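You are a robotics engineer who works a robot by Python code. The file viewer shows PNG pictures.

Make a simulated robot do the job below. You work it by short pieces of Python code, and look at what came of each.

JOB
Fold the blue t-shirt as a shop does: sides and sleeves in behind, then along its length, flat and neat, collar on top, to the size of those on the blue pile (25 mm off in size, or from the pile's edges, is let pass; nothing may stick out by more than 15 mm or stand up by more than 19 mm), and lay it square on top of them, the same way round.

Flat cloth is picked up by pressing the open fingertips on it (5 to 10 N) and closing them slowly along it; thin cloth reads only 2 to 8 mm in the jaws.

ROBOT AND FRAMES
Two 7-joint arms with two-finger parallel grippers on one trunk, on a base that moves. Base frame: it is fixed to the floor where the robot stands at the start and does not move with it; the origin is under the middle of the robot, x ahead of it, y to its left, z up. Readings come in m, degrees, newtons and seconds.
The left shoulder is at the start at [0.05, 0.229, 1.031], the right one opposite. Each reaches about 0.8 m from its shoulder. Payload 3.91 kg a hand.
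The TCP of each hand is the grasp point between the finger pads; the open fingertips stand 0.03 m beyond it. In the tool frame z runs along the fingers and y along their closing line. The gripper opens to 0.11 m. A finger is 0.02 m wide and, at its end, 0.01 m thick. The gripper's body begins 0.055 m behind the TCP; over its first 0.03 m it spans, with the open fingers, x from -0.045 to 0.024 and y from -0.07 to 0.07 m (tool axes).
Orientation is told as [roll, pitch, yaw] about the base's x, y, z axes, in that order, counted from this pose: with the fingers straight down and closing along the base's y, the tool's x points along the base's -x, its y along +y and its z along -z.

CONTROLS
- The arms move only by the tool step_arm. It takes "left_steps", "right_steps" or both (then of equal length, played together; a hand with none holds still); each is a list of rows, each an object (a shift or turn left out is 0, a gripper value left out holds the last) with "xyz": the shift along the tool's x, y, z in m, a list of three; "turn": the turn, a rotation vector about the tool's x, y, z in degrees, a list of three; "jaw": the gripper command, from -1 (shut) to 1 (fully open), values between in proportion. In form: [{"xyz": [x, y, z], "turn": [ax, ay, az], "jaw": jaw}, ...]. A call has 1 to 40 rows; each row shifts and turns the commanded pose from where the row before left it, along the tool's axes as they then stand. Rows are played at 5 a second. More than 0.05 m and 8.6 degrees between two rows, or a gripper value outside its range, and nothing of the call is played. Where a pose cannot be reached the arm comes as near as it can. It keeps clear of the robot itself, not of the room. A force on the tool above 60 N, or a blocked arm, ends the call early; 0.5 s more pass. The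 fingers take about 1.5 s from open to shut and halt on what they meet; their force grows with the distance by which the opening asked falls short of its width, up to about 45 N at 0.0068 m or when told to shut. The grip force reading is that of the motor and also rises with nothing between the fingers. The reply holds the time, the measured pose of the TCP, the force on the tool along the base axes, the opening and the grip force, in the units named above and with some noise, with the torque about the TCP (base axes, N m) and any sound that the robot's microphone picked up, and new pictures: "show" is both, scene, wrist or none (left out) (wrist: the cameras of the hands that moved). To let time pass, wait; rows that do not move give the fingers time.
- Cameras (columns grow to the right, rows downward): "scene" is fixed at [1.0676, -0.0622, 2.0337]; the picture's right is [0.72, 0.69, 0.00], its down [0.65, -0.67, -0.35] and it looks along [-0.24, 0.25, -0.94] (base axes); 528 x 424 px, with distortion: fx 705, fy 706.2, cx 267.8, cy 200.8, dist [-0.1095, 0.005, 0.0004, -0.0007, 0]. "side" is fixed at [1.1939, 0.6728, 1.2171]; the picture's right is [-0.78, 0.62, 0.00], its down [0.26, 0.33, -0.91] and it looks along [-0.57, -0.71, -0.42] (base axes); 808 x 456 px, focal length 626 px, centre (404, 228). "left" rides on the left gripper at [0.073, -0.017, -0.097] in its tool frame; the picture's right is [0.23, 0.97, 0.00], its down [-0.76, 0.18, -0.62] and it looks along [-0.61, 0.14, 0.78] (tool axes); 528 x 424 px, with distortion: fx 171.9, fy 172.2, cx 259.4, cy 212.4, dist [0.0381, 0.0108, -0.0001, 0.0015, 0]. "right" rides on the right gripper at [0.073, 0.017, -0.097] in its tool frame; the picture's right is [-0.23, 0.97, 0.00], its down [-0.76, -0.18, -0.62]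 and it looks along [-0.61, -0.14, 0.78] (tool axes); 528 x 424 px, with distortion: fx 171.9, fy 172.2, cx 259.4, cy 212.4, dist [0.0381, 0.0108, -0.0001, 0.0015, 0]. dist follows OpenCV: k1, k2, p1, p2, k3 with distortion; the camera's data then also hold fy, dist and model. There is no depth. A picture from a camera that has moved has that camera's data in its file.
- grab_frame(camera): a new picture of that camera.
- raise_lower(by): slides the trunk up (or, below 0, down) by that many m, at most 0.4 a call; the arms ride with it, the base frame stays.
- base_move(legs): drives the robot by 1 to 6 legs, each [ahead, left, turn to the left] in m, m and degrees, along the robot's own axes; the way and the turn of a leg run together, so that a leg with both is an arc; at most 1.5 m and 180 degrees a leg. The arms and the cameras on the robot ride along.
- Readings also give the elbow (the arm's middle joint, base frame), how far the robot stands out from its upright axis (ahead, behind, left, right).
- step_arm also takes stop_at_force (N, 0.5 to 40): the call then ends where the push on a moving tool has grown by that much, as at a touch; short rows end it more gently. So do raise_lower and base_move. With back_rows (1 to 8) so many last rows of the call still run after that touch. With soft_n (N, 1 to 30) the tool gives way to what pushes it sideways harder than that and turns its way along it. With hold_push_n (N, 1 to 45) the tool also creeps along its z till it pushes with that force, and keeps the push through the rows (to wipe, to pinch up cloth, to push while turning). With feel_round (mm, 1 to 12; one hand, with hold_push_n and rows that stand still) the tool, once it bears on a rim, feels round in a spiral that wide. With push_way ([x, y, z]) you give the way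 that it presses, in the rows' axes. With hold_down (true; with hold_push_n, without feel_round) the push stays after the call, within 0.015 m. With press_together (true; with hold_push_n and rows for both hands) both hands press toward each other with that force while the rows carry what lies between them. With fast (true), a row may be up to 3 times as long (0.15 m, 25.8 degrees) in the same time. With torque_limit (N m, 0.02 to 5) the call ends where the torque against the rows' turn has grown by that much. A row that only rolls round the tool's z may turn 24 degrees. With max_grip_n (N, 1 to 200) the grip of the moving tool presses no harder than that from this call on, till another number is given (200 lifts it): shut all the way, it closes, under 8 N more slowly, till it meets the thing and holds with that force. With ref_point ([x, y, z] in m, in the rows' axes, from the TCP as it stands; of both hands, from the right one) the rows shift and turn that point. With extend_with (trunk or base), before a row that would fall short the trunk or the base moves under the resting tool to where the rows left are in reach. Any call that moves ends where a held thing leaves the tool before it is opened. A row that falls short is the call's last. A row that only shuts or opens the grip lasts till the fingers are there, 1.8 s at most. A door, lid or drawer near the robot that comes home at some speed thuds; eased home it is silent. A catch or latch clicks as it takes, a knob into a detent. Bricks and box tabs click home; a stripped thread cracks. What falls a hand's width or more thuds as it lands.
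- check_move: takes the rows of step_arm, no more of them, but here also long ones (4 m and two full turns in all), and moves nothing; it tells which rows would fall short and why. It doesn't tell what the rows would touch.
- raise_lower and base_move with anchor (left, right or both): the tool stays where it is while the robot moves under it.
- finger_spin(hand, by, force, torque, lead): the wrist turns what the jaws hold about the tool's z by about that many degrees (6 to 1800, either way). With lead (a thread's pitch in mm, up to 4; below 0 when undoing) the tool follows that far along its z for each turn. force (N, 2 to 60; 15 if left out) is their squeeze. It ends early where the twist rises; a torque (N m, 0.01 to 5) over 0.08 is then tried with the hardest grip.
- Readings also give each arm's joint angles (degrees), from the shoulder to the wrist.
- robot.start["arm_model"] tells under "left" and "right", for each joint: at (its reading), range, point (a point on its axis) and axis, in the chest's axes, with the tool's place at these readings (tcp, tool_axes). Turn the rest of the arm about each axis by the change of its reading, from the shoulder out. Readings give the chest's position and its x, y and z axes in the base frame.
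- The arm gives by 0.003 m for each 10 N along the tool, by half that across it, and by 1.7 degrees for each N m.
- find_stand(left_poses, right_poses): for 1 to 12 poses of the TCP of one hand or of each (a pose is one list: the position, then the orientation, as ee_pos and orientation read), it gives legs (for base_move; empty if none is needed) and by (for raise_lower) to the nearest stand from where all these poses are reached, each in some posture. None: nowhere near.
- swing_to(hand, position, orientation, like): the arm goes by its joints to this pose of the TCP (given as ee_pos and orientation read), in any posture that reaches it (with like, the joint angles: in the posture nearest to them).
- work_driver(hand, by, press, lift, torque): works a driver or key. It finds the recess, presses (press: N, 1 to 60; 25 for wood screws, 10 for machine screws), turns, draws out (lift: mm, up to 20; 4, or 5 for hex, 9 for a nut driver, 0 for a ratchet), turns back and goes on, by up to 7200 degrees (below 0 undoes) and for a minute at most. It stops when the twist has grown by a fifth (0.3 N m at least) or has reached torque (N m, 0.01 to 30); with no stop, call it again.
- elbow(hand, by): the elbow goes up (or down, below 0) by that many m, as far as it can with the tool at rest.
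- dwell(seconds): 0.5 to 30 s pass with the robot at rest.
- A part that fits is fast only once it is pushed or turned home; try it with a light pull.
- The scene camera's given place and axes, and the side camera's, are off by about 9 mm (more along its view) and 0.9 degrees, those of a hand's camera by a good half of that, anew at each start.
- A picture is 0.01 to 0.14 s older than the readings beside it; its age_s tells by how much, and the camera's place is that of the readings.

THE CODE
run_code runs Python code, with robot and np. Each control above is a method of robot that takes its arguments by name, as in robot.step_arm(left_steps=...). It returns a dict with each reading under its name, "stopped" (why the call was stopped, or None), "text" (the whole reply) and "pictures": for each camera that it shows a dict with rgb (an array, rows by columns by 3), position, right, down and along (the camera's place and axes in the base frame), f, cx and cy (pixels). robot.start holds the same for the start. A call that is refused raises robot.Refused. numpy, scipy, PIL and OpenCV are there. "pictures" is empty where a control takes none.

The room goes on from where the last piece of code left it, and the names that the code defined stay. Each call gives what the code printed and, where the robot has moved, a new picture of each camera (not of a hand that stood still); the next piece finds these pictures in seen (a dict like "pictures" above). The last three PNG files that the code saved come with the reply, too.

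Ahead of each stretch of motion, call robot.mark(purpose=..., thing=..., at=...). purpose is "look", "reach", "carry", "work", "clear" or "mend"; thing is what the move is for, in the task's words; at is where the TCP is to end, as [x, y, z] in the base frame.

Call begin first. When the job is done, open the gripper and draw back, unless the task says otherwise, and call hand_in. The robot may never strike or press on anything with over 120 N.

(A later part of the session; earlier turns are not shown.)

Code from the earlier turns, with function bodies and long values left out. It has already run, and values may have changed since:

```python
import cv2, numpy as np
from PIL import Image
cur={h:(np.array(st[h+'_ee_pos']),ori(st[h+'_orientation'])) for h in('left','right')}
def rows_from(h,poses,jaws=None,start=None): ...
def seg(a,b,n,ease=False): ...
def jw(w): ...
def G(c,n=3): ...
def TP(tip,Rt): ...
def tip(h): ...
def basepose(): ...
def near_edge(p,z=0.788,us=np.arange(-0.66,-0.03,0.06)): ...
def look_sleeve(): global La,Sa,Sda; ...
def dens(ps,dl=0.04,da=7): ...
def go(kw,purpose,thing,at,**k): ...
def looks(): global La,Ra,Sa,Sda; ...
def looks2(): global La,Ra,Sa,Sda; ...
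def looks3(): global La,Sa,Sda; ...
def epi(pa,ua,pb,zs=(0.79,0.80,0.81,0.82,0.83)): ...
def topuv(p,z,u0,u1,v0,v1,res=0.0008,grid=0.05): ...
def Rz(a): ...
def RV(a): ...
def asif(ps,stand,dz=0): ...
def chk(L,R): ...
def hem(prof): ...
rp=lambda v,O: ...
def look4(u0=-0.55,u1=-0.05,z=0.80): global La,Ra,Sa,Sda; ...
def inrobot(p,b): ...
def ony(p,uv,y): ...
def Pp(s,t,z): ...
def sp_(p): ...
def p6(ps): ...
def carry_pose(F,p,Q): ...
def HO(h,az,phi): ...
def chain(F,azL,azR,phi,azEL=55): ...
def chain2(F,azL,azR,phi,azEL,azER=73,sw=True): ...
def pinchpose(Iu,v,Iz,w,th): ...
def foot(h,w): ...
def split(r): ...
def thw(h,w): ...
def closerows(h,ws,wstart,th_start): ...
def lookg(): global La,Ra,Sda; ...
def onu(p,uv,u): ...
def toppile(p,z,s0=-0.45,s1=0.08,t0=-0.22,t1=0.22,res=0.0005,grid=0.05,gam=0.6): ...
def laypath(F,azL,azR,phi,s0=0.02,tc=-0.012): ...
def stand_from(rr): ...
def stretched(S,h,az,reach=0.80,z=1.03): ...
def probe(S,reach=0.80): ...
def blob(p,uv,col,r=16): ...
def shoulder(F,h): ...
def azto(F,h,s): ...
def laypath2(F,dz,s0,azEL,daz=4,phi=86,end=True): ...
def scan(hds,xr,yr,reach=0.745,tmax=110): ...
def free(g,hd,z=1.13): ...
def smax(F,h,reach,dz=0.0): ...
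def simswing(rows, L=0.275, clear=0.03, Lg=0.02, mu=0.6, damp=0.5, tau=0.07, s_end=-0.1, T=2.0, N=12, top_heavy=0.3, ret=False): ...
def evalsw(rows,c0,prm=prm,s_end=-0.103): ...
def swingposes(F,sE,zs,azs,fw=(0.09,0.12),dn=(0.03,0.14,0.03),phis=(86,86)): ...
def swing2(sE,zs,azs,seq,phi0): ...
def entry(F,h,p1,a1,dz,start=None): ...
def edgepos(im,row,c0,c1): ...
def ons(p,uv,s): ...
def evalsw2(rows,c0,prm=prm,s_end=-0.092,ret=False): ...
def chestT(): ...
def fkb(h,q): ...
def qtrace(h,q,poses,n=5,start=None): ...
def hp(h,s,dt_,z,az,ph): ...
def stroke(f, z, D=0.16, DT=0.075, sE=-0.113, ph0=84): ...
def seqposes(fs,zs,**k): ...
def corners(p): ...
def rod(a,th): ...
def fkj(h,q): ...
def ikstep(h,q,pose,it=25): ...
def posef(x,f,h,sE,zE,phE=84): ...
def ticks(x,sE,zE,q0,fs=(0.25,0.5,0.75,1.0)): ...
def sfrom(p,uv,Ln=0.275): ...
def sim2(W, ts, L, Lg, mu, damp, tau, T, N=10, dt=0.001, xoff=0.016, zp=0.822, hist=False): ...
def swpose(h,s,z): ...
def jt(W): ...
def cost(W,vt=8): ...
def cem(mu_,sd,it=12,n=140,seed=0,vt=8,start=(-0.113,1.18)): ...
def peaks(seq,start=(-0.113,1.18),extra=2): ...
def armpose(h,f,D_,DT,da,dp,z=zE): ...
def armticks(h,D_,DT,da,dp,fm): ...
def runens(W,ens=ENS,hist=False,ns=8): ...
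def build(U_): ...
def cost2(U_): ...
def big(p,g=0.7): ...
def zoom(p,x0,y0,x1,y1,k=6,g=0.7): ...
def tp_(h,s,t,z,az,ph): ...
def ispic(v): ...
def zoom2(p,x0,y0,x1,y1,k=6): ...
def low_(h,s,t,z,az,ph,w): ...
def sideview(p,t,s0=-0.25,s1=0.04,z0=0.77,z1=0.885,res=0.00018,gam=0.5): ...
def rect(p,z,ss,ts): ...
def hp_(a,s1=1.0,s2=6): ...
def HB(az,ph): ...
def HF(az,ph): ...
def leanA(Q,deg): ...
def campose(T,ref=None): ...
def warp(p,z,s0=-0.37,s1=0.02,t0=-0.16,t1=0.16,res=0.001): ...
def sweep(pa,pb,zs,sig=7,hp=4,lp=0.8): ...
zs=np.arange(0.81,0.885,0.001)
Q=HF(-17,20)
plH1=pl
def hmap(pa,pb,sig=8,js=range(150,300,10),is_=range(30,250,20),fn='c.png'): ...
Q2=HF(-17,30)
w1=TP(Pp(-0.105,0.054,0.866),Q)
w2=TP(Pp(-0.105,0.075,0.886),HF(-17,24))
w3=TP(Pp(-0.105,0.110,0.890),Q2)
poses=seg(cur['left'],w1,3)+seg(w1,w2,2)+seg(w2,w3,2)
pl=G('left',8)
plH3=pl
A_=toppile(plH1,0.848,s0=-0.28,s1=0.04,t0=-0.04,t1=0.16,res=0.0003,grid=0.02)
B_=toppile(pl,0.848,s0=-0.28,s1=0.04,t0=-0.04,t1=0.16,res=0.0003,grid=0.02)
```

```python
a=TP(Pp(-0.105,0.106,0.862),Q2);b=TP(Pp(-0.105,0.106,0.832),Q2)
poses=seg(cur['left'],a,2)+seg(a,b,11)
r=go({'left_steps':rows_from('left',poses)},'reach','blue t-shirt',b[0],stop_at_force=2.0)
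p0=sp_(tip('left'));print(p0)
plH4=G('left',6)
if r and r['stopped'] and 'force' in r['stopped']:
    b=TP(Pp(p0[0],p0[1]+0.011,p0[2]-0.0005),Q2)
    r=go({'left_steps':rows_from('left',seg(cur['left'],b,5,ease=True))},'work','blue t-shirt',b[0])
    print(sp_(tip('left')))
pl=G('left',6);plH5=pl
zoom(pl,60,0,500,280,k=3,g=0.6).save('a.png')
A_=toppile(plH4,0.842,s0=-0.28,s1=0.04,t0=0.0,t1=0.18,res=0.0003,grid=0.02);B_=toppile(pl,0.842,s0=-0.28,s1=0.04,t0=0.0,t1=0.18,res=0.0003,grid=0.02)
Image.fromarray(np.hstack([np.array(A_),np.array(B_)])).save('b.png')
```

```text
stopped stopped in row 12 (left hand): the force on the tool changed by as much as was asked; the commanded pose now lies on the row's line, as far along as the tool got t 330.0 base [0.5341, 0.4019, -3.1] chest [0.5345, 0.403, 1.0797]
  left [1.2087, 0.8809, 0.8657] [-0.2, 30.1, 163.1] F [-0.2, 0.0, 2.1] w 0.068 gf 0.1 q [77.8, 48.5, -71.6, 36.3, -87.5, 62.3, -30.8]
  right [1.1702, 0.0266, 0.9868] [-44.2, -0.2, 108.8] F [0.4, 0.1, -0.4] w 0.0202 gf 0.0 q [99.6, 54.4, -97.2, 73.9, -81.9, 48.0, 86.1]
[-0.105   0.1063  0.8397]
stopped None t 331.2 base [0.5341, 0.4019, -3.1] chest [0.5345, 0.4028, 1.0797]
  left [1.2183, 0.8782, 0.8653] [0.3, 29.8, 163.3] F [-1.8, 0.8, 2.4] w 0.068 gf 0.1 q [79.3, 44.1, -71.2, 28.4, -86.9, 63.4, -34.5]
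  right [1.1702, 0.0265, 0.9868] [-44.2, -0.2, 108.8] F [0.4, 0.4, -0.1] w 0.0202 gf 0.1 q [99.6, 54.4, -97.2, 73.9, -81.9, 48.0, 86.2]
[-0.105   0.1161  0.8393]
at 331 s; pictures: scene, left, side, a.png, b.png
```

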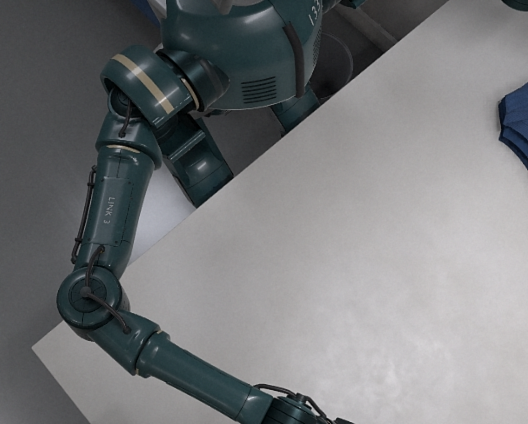

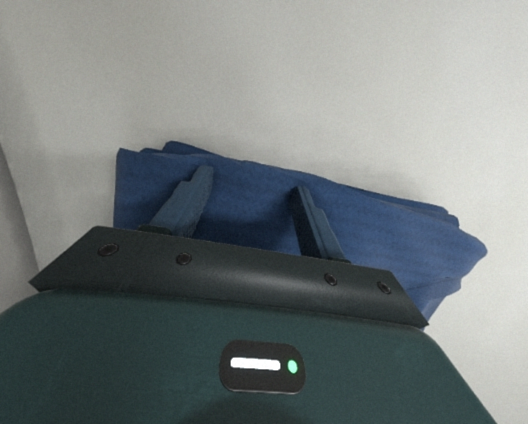

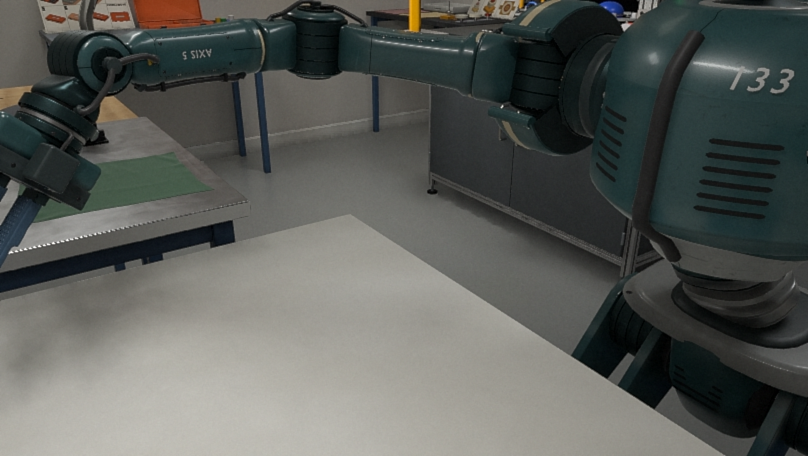

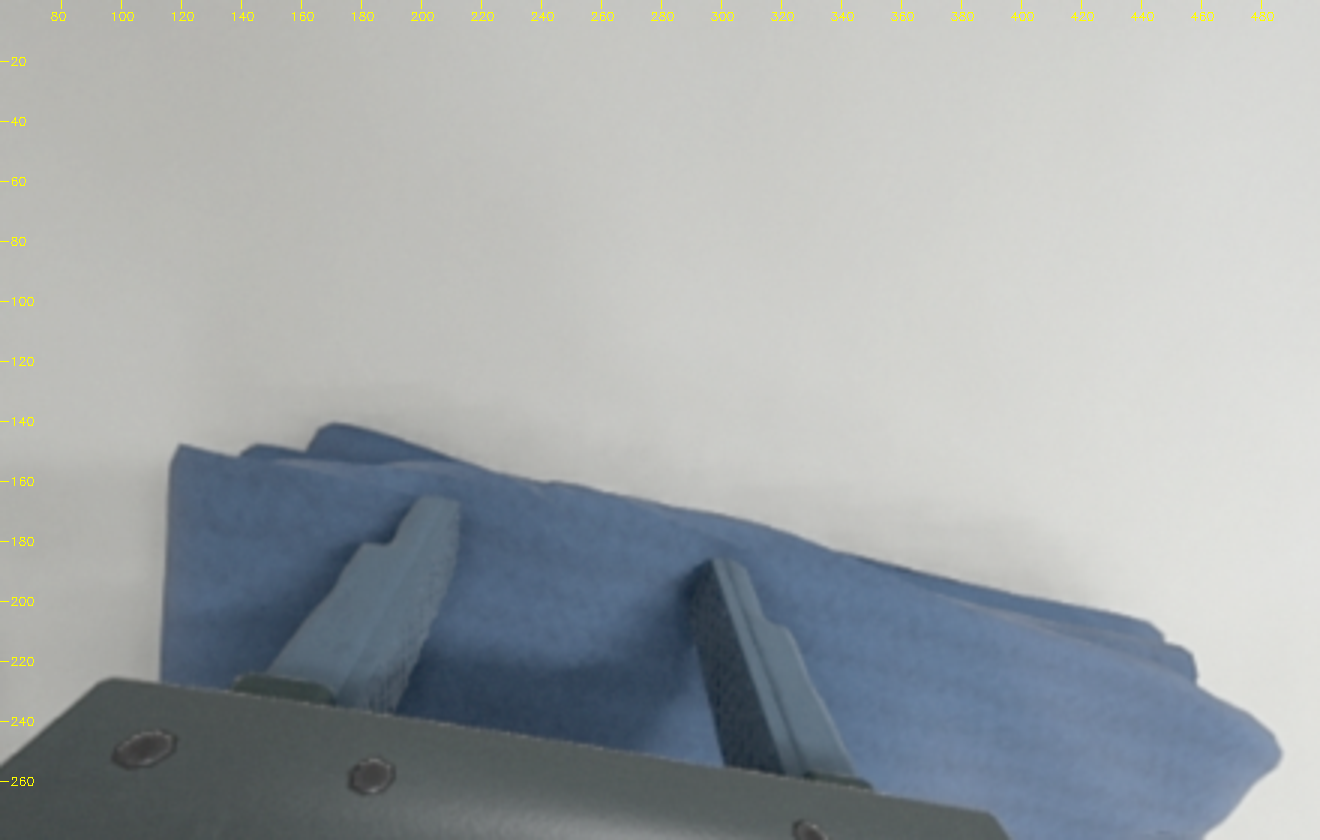

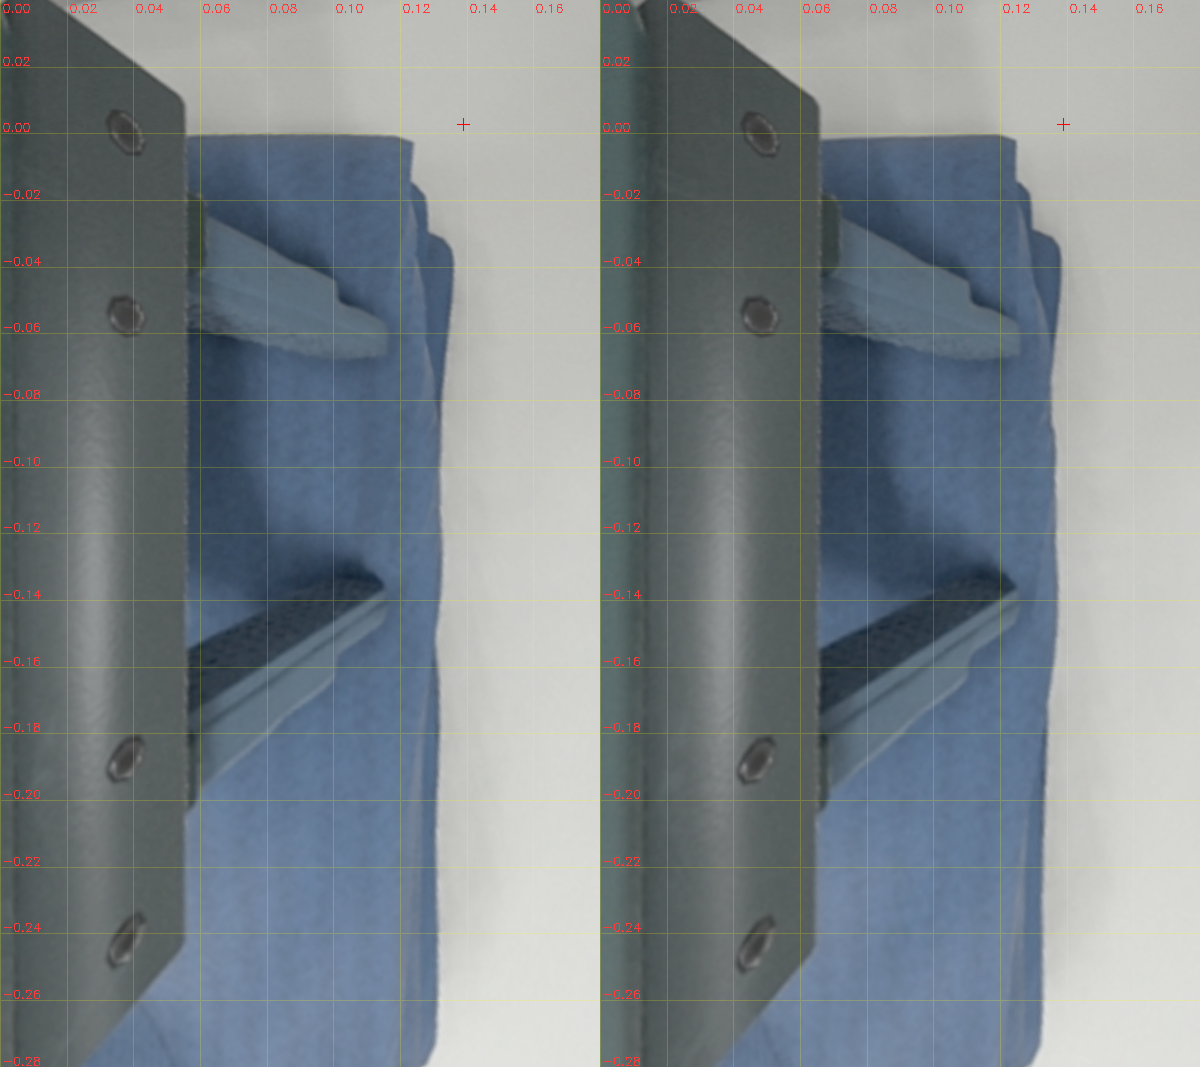

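```python
p0=sp_(tip('left'))
w1=TP(Pp(p0[0],p0[1],0.866),Q2);w2=TP(Pp(-0.110,0.095,0.90),HF(-17,32));T3=TP(Pp(-0.125,-0.055,0.955),HF(-13,42))
poses=seg(cur['left'],w1,3)+seg(w1,w2,2)+seg(w2,T3,5)
r=go({'left_steps':rows_from('left',poses,[None]*4+[jw(w) for w in np.linspace(0.075,0.11,6)])},'clear','blue t-shirt',T3[0])
pl=G('left',10);plJ1=pl;print(sp_(pl['position']))
zoom(pl,60,0,500,280,k=3,g=0.6).save('a.png')
toppile(pl,0.842).save('b.png')
```

```text
stopped None t 333.7 base [0.5341, 0.4019, -3.1] chest [0.5348, 0.4031, 1.0797]
  left [1.0441, 0.9085, 0.9761] [-0.2, 42.3, 166.7] F [-0.2, -0.3, 0.2] w 0.1098 gf 0.1 q [74.0, 92.9, -68.2, 93.4, -81.3, 54.0, -11.4]
  right [1.1704, 0.0266, 0.9866] [-44.2, -0.2, 108.8] F [0.4, 0.1, -0.5] w 0.0202 gf 0.1 q [99.6, 54.4, -97.2, 73.9, -81.9, 48.0, 86.1]
[-0.1113 -0.0858  1.0959]
at 334 s; pictures: scene, left, side, a.png, b.png
```

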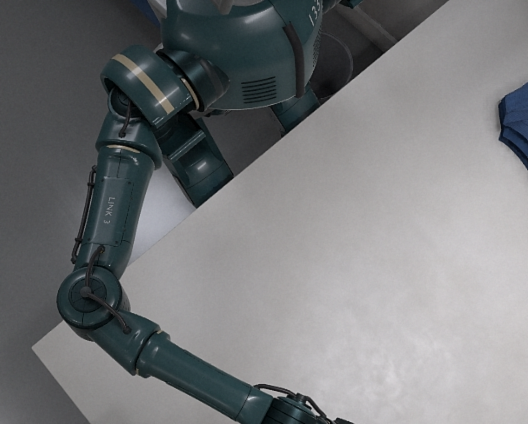

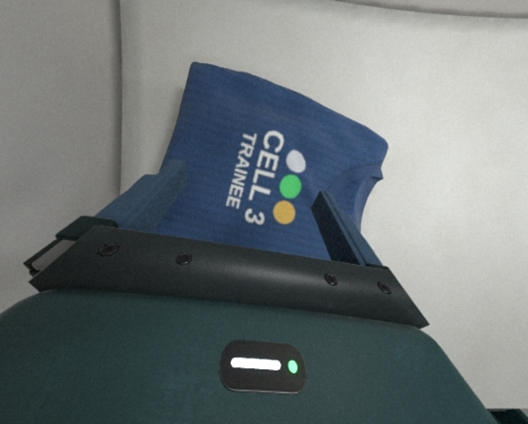

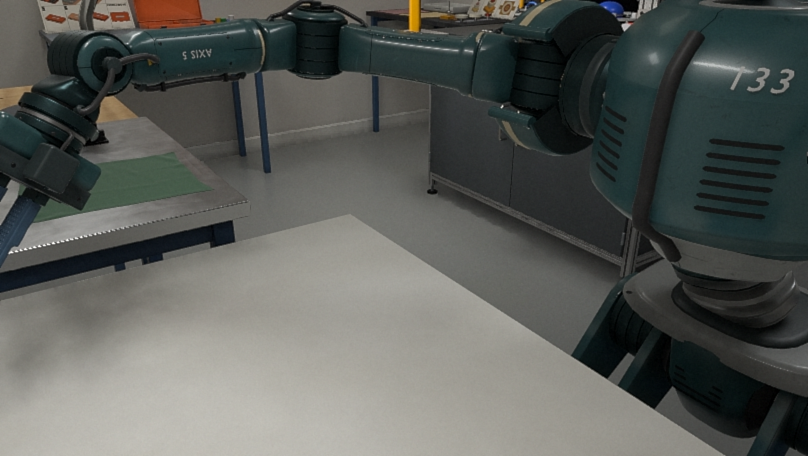

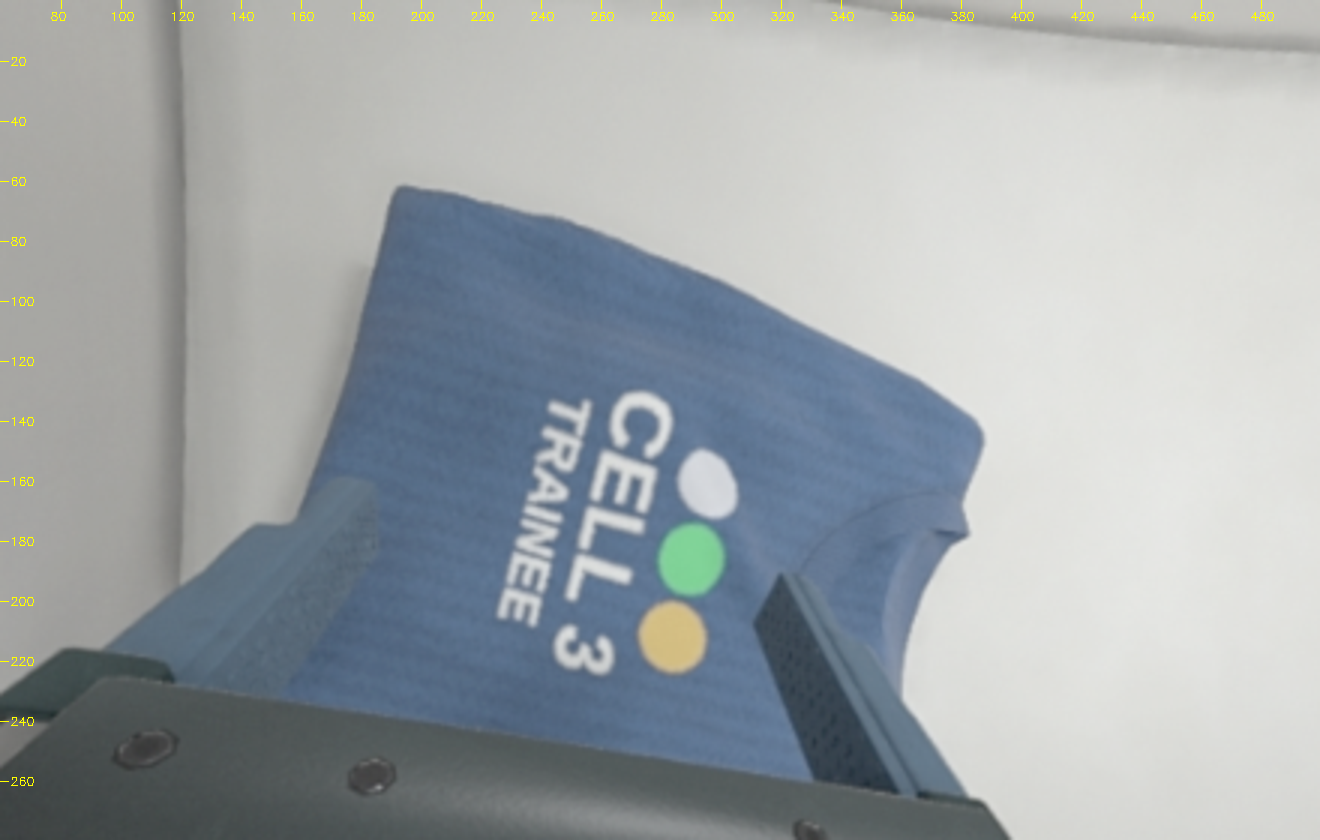

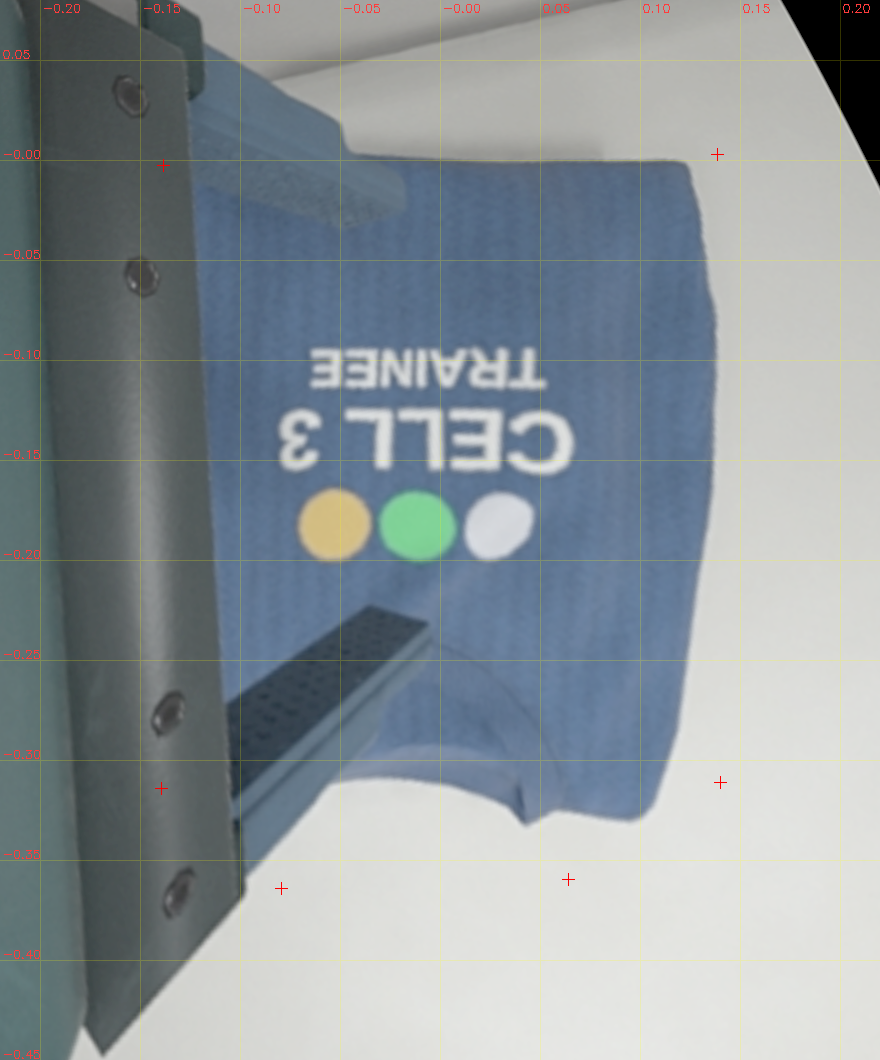

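```python
T4=TP(Pp(-0.185,-0.195,0.970),HF(-10,47))
poses=seg(cur['left'],T4,6,ease=True)
kw={'left_steps':rows_from('left',poses,[1.0]*6),'right_steps':[{'jaw':float(jw(w))} for w in np.linspace(0.035,0.11,6)]}
r=go(kw,'clear','blue t-shirt',T4[0])
pl=G('left',10);plJ2=pl;print(sp_(pl['position']))
zoom(pl,60,0,460,260,k=3,g=0.6).save('a.png')
toppile(pl,0.842).save('b.png')
V,ss,ts=sweep(plJ1,plJ2,zs,sig=9);H2=zs[V.argmax(0)];Cf2=V.max(0)
print('      '+' '.join('%6.2f'%t for t in ts[30:300:20]))
for i in range(30,370,20):
    print('%5.2f '%ss[i]+' '.join(('%3d/%1d '%(round((H2[i,j]-0.8)*1000),int(Cf2[i,j]*10))).rjust(6) for j in range(30,300,20)))
im=cv2.applyColorMap(np.clip((H2-0.82)/0.05*255,0,255).astype(np.uint8),cv2.COLORMAP_JET)[...,::-1]
im=(im*np.clip(Cf2*2,0,1)[...,None]).astype(np.uint8)
Image.fromarray(im).resize((im.shape[1]*3,im.shape[0]*3),Image.NEAREST).save('c.png')
```

```text
stopped None t 335.4 base [0.5341, 0.4019, -3.1] chest [0.5344, 0.4032, 1.0789]
  left [0.8906, 0.892, 0.9916] [-0.1, 46.7, 169.6] F [-0.2, 0.0, 0.4] w 0.1098 gf 0.1 q [79.4, 125.1, -76.1, 122.0, -72.7, 45.2, -13.2]
  right [1.1705, 0.0266, 0.9868] [-44.2, -0.2, 108.9] F [0.3, 0.2, -0.3] w 0.1098 gf 0.1 q [99.7, 54.4, -97.1, 73.8, -81.8, 48.2, 86.0]
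[-0.1737 -0.2376  1.1104]
       -0.13  -0.11  -0.09  -0.07  -0.05  -0.03  -0.01   0.01   0.03   0.05   0.07   0.09   0.11   0.13
-0.01  23/3   29/2   32/1   80/1   29/1   39/3   41/6   43/5   15/4   24/5   26/6   42/6   20/3   15/3 
-0.03  10/5   25/5   25/5   25/3   28/3   41/4   40/7   43/7   48/7   48/7   46/7   45/8   21/4   17/3 
-0.05  10/4   44/7   46/6   50/7   28/5   60/6   39/8   41/7   47/8   48/8   47/7   44/7   43/7   41/3 
-0.07  40/2   42/5   48/6   51/7   47/6   60/5   39/8   42/7   48/8   49/8   47/7   43/6   42/7   44/7 
-0.09  76/2   21/5   48/6   49/5   43/8   42/8   39/8   42/7   49/8   50/8   47/6   43/6   42/7   46/9 
-0.11  78/3   24/4   48/6   45/5   41/9   42/8   39/9   40/8   48/8   50/9   48/6   44/4   43/7   46/9 
-0.13  84/4   28/4   47/7   42/7   39/9   41/9   40/9   39/9   44/9   50/9   48/6   43/5   42/8   44/9 
-0.15  84/3   27/5   46/6   41/8   38/8   40/9   41/9   41/9   43/9   47/9   48/7   44/5   41/7   44/9 
-0.17  49/2   48/6   46/6   39/7   36/9   36/9   41/9   43/9   43/9   44/8   48/8   46/5   45/7   45/9 
-0.19  67/2   45/5   24/5   37/8   36/9   35/9   35/8   44/9   42/9   41/8   48/8   47/8   46/9   46/9 
-0.21  66/3   61/5   59/6   37/8   35/8   35/7   36/8   39/7   38/7   39/7   45/8   45/8   46/9   46/8 
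-0.23  15/3   40/4   40/6   37/5   11/3   10/2   10/2   33/7   35/8   37/8   42/8   44/8   46/9   46/8 
-0.25  16/3   56/4   39/4   15/2   79/1   28/0   70/2   30/7   32/8   35/8   38/8   43/8   45/9   44/8 
-0.27  84/2   16/2   53/2   84/1   84/4   33/3   28/5   28/5   30/7   33/8   37/8   42/8   44/9   42/7 
-0.29  33/2   46/2   47/0   10/1   33/2   82/3   30/6   28/6   34/6   35/7   38/8   41/8   44/9   42/6 
-0.31  71/2   71/2   41/1   84/2   30/1   24/3   27/6   28/7   31/6   35/5   38/8   41/7   44/9   40/3 
-0.33  54/1   21/1   60/2   56/1   19/5   17/8   19/8   20/9   21/8   30/6   33/6   37/8   41/7   84/2
at 335 s; pictures: scene, right, left, side, a.png, b.png, c.png
```

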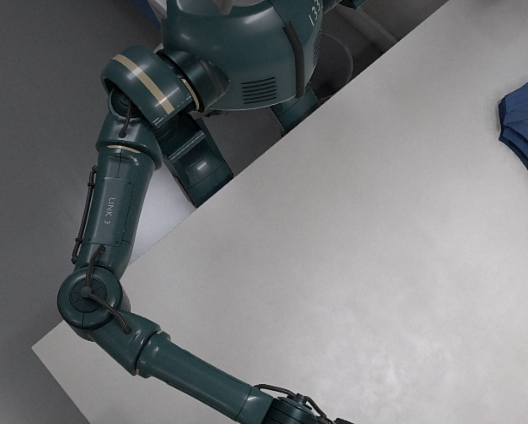

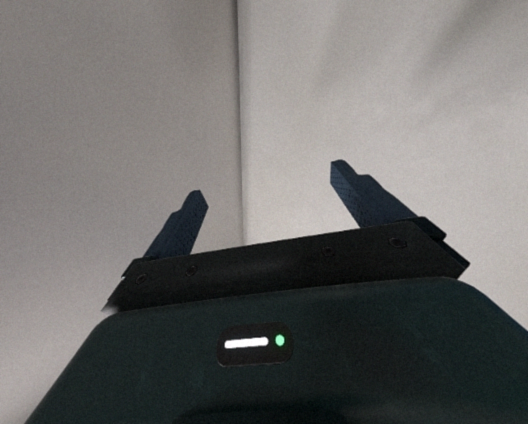

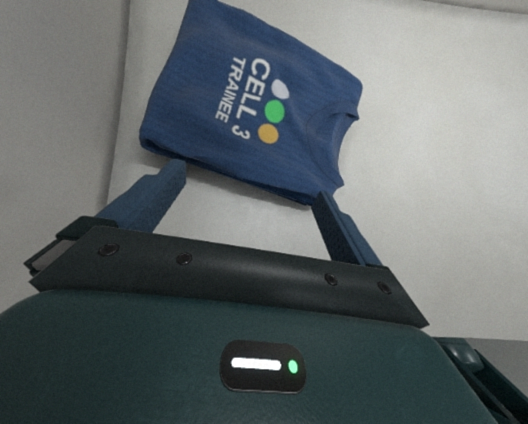

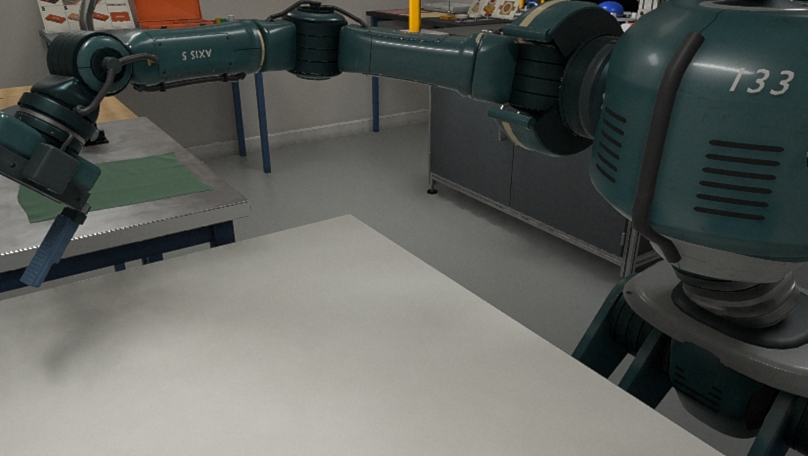

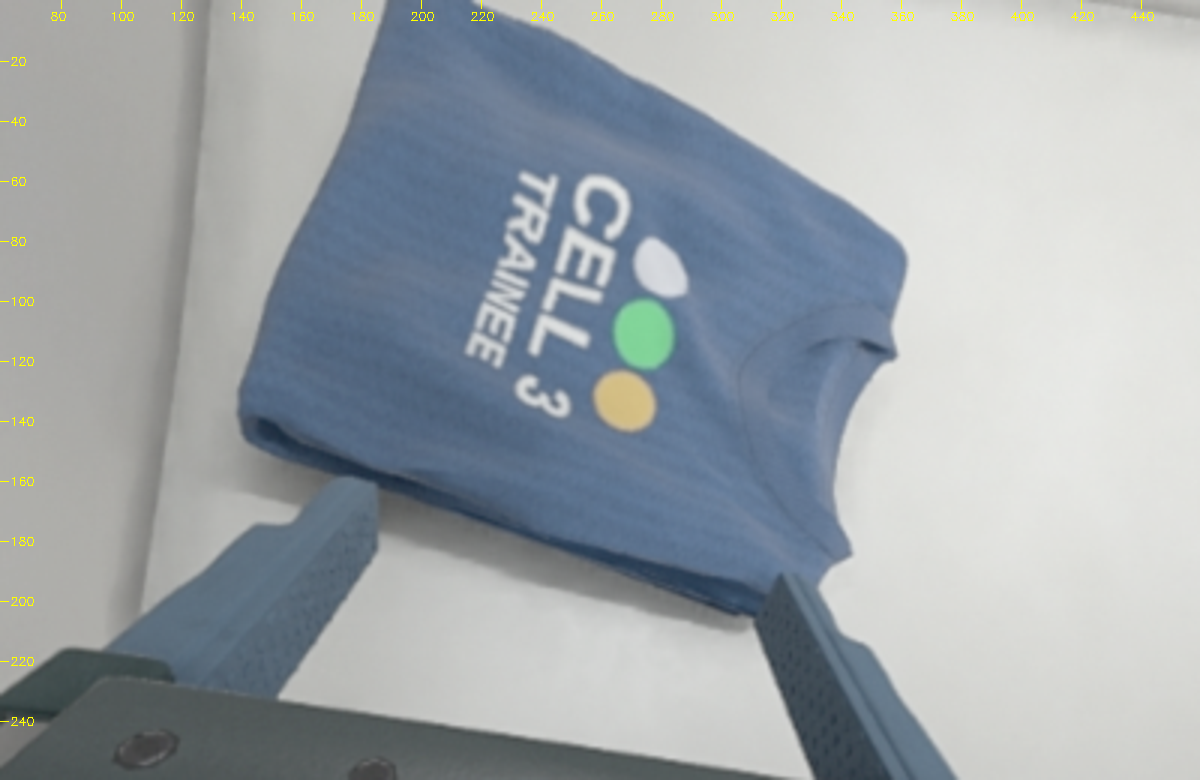

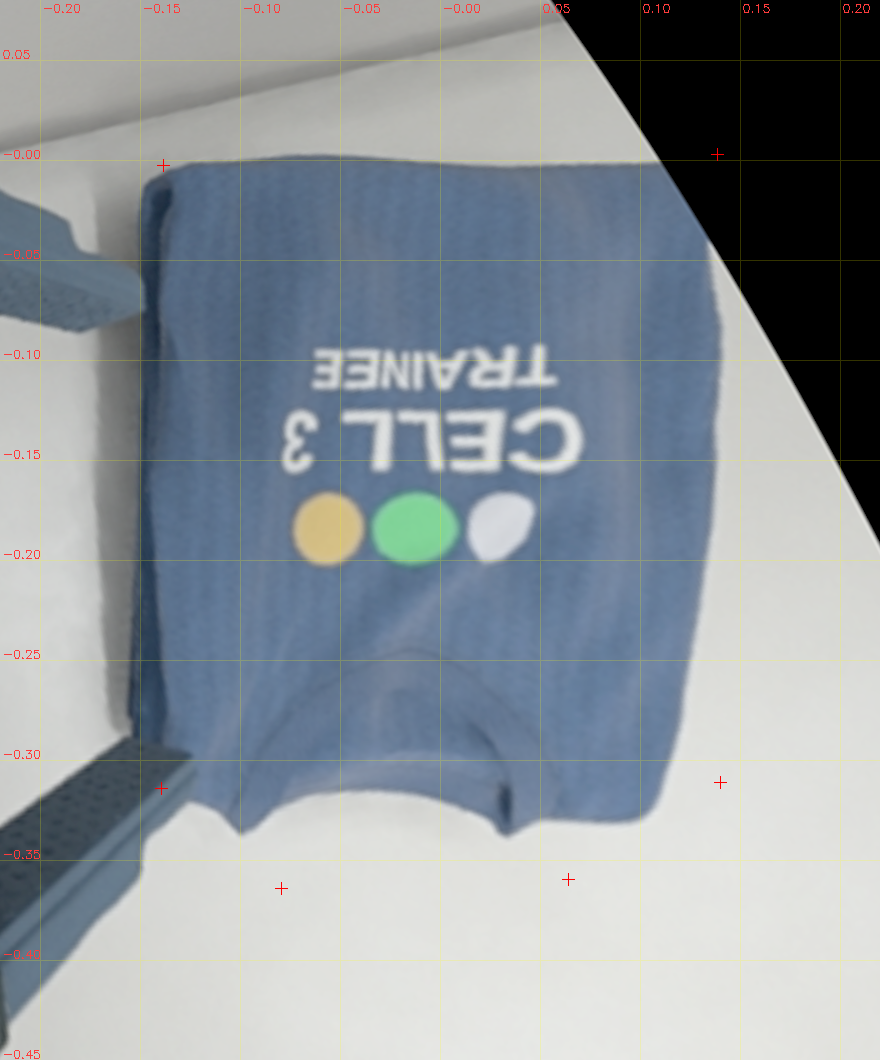

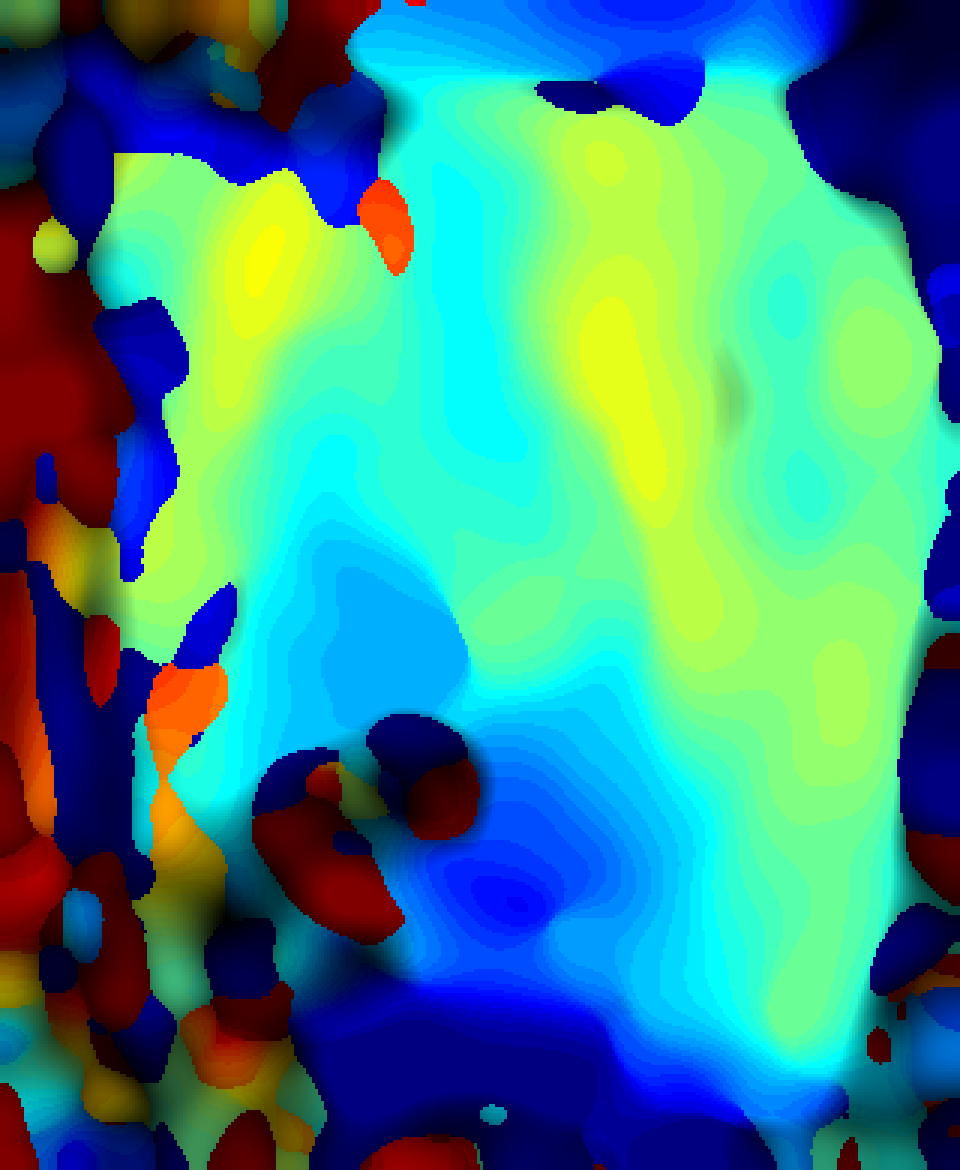

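Request:
hand_in()

```text
Handed in.
```

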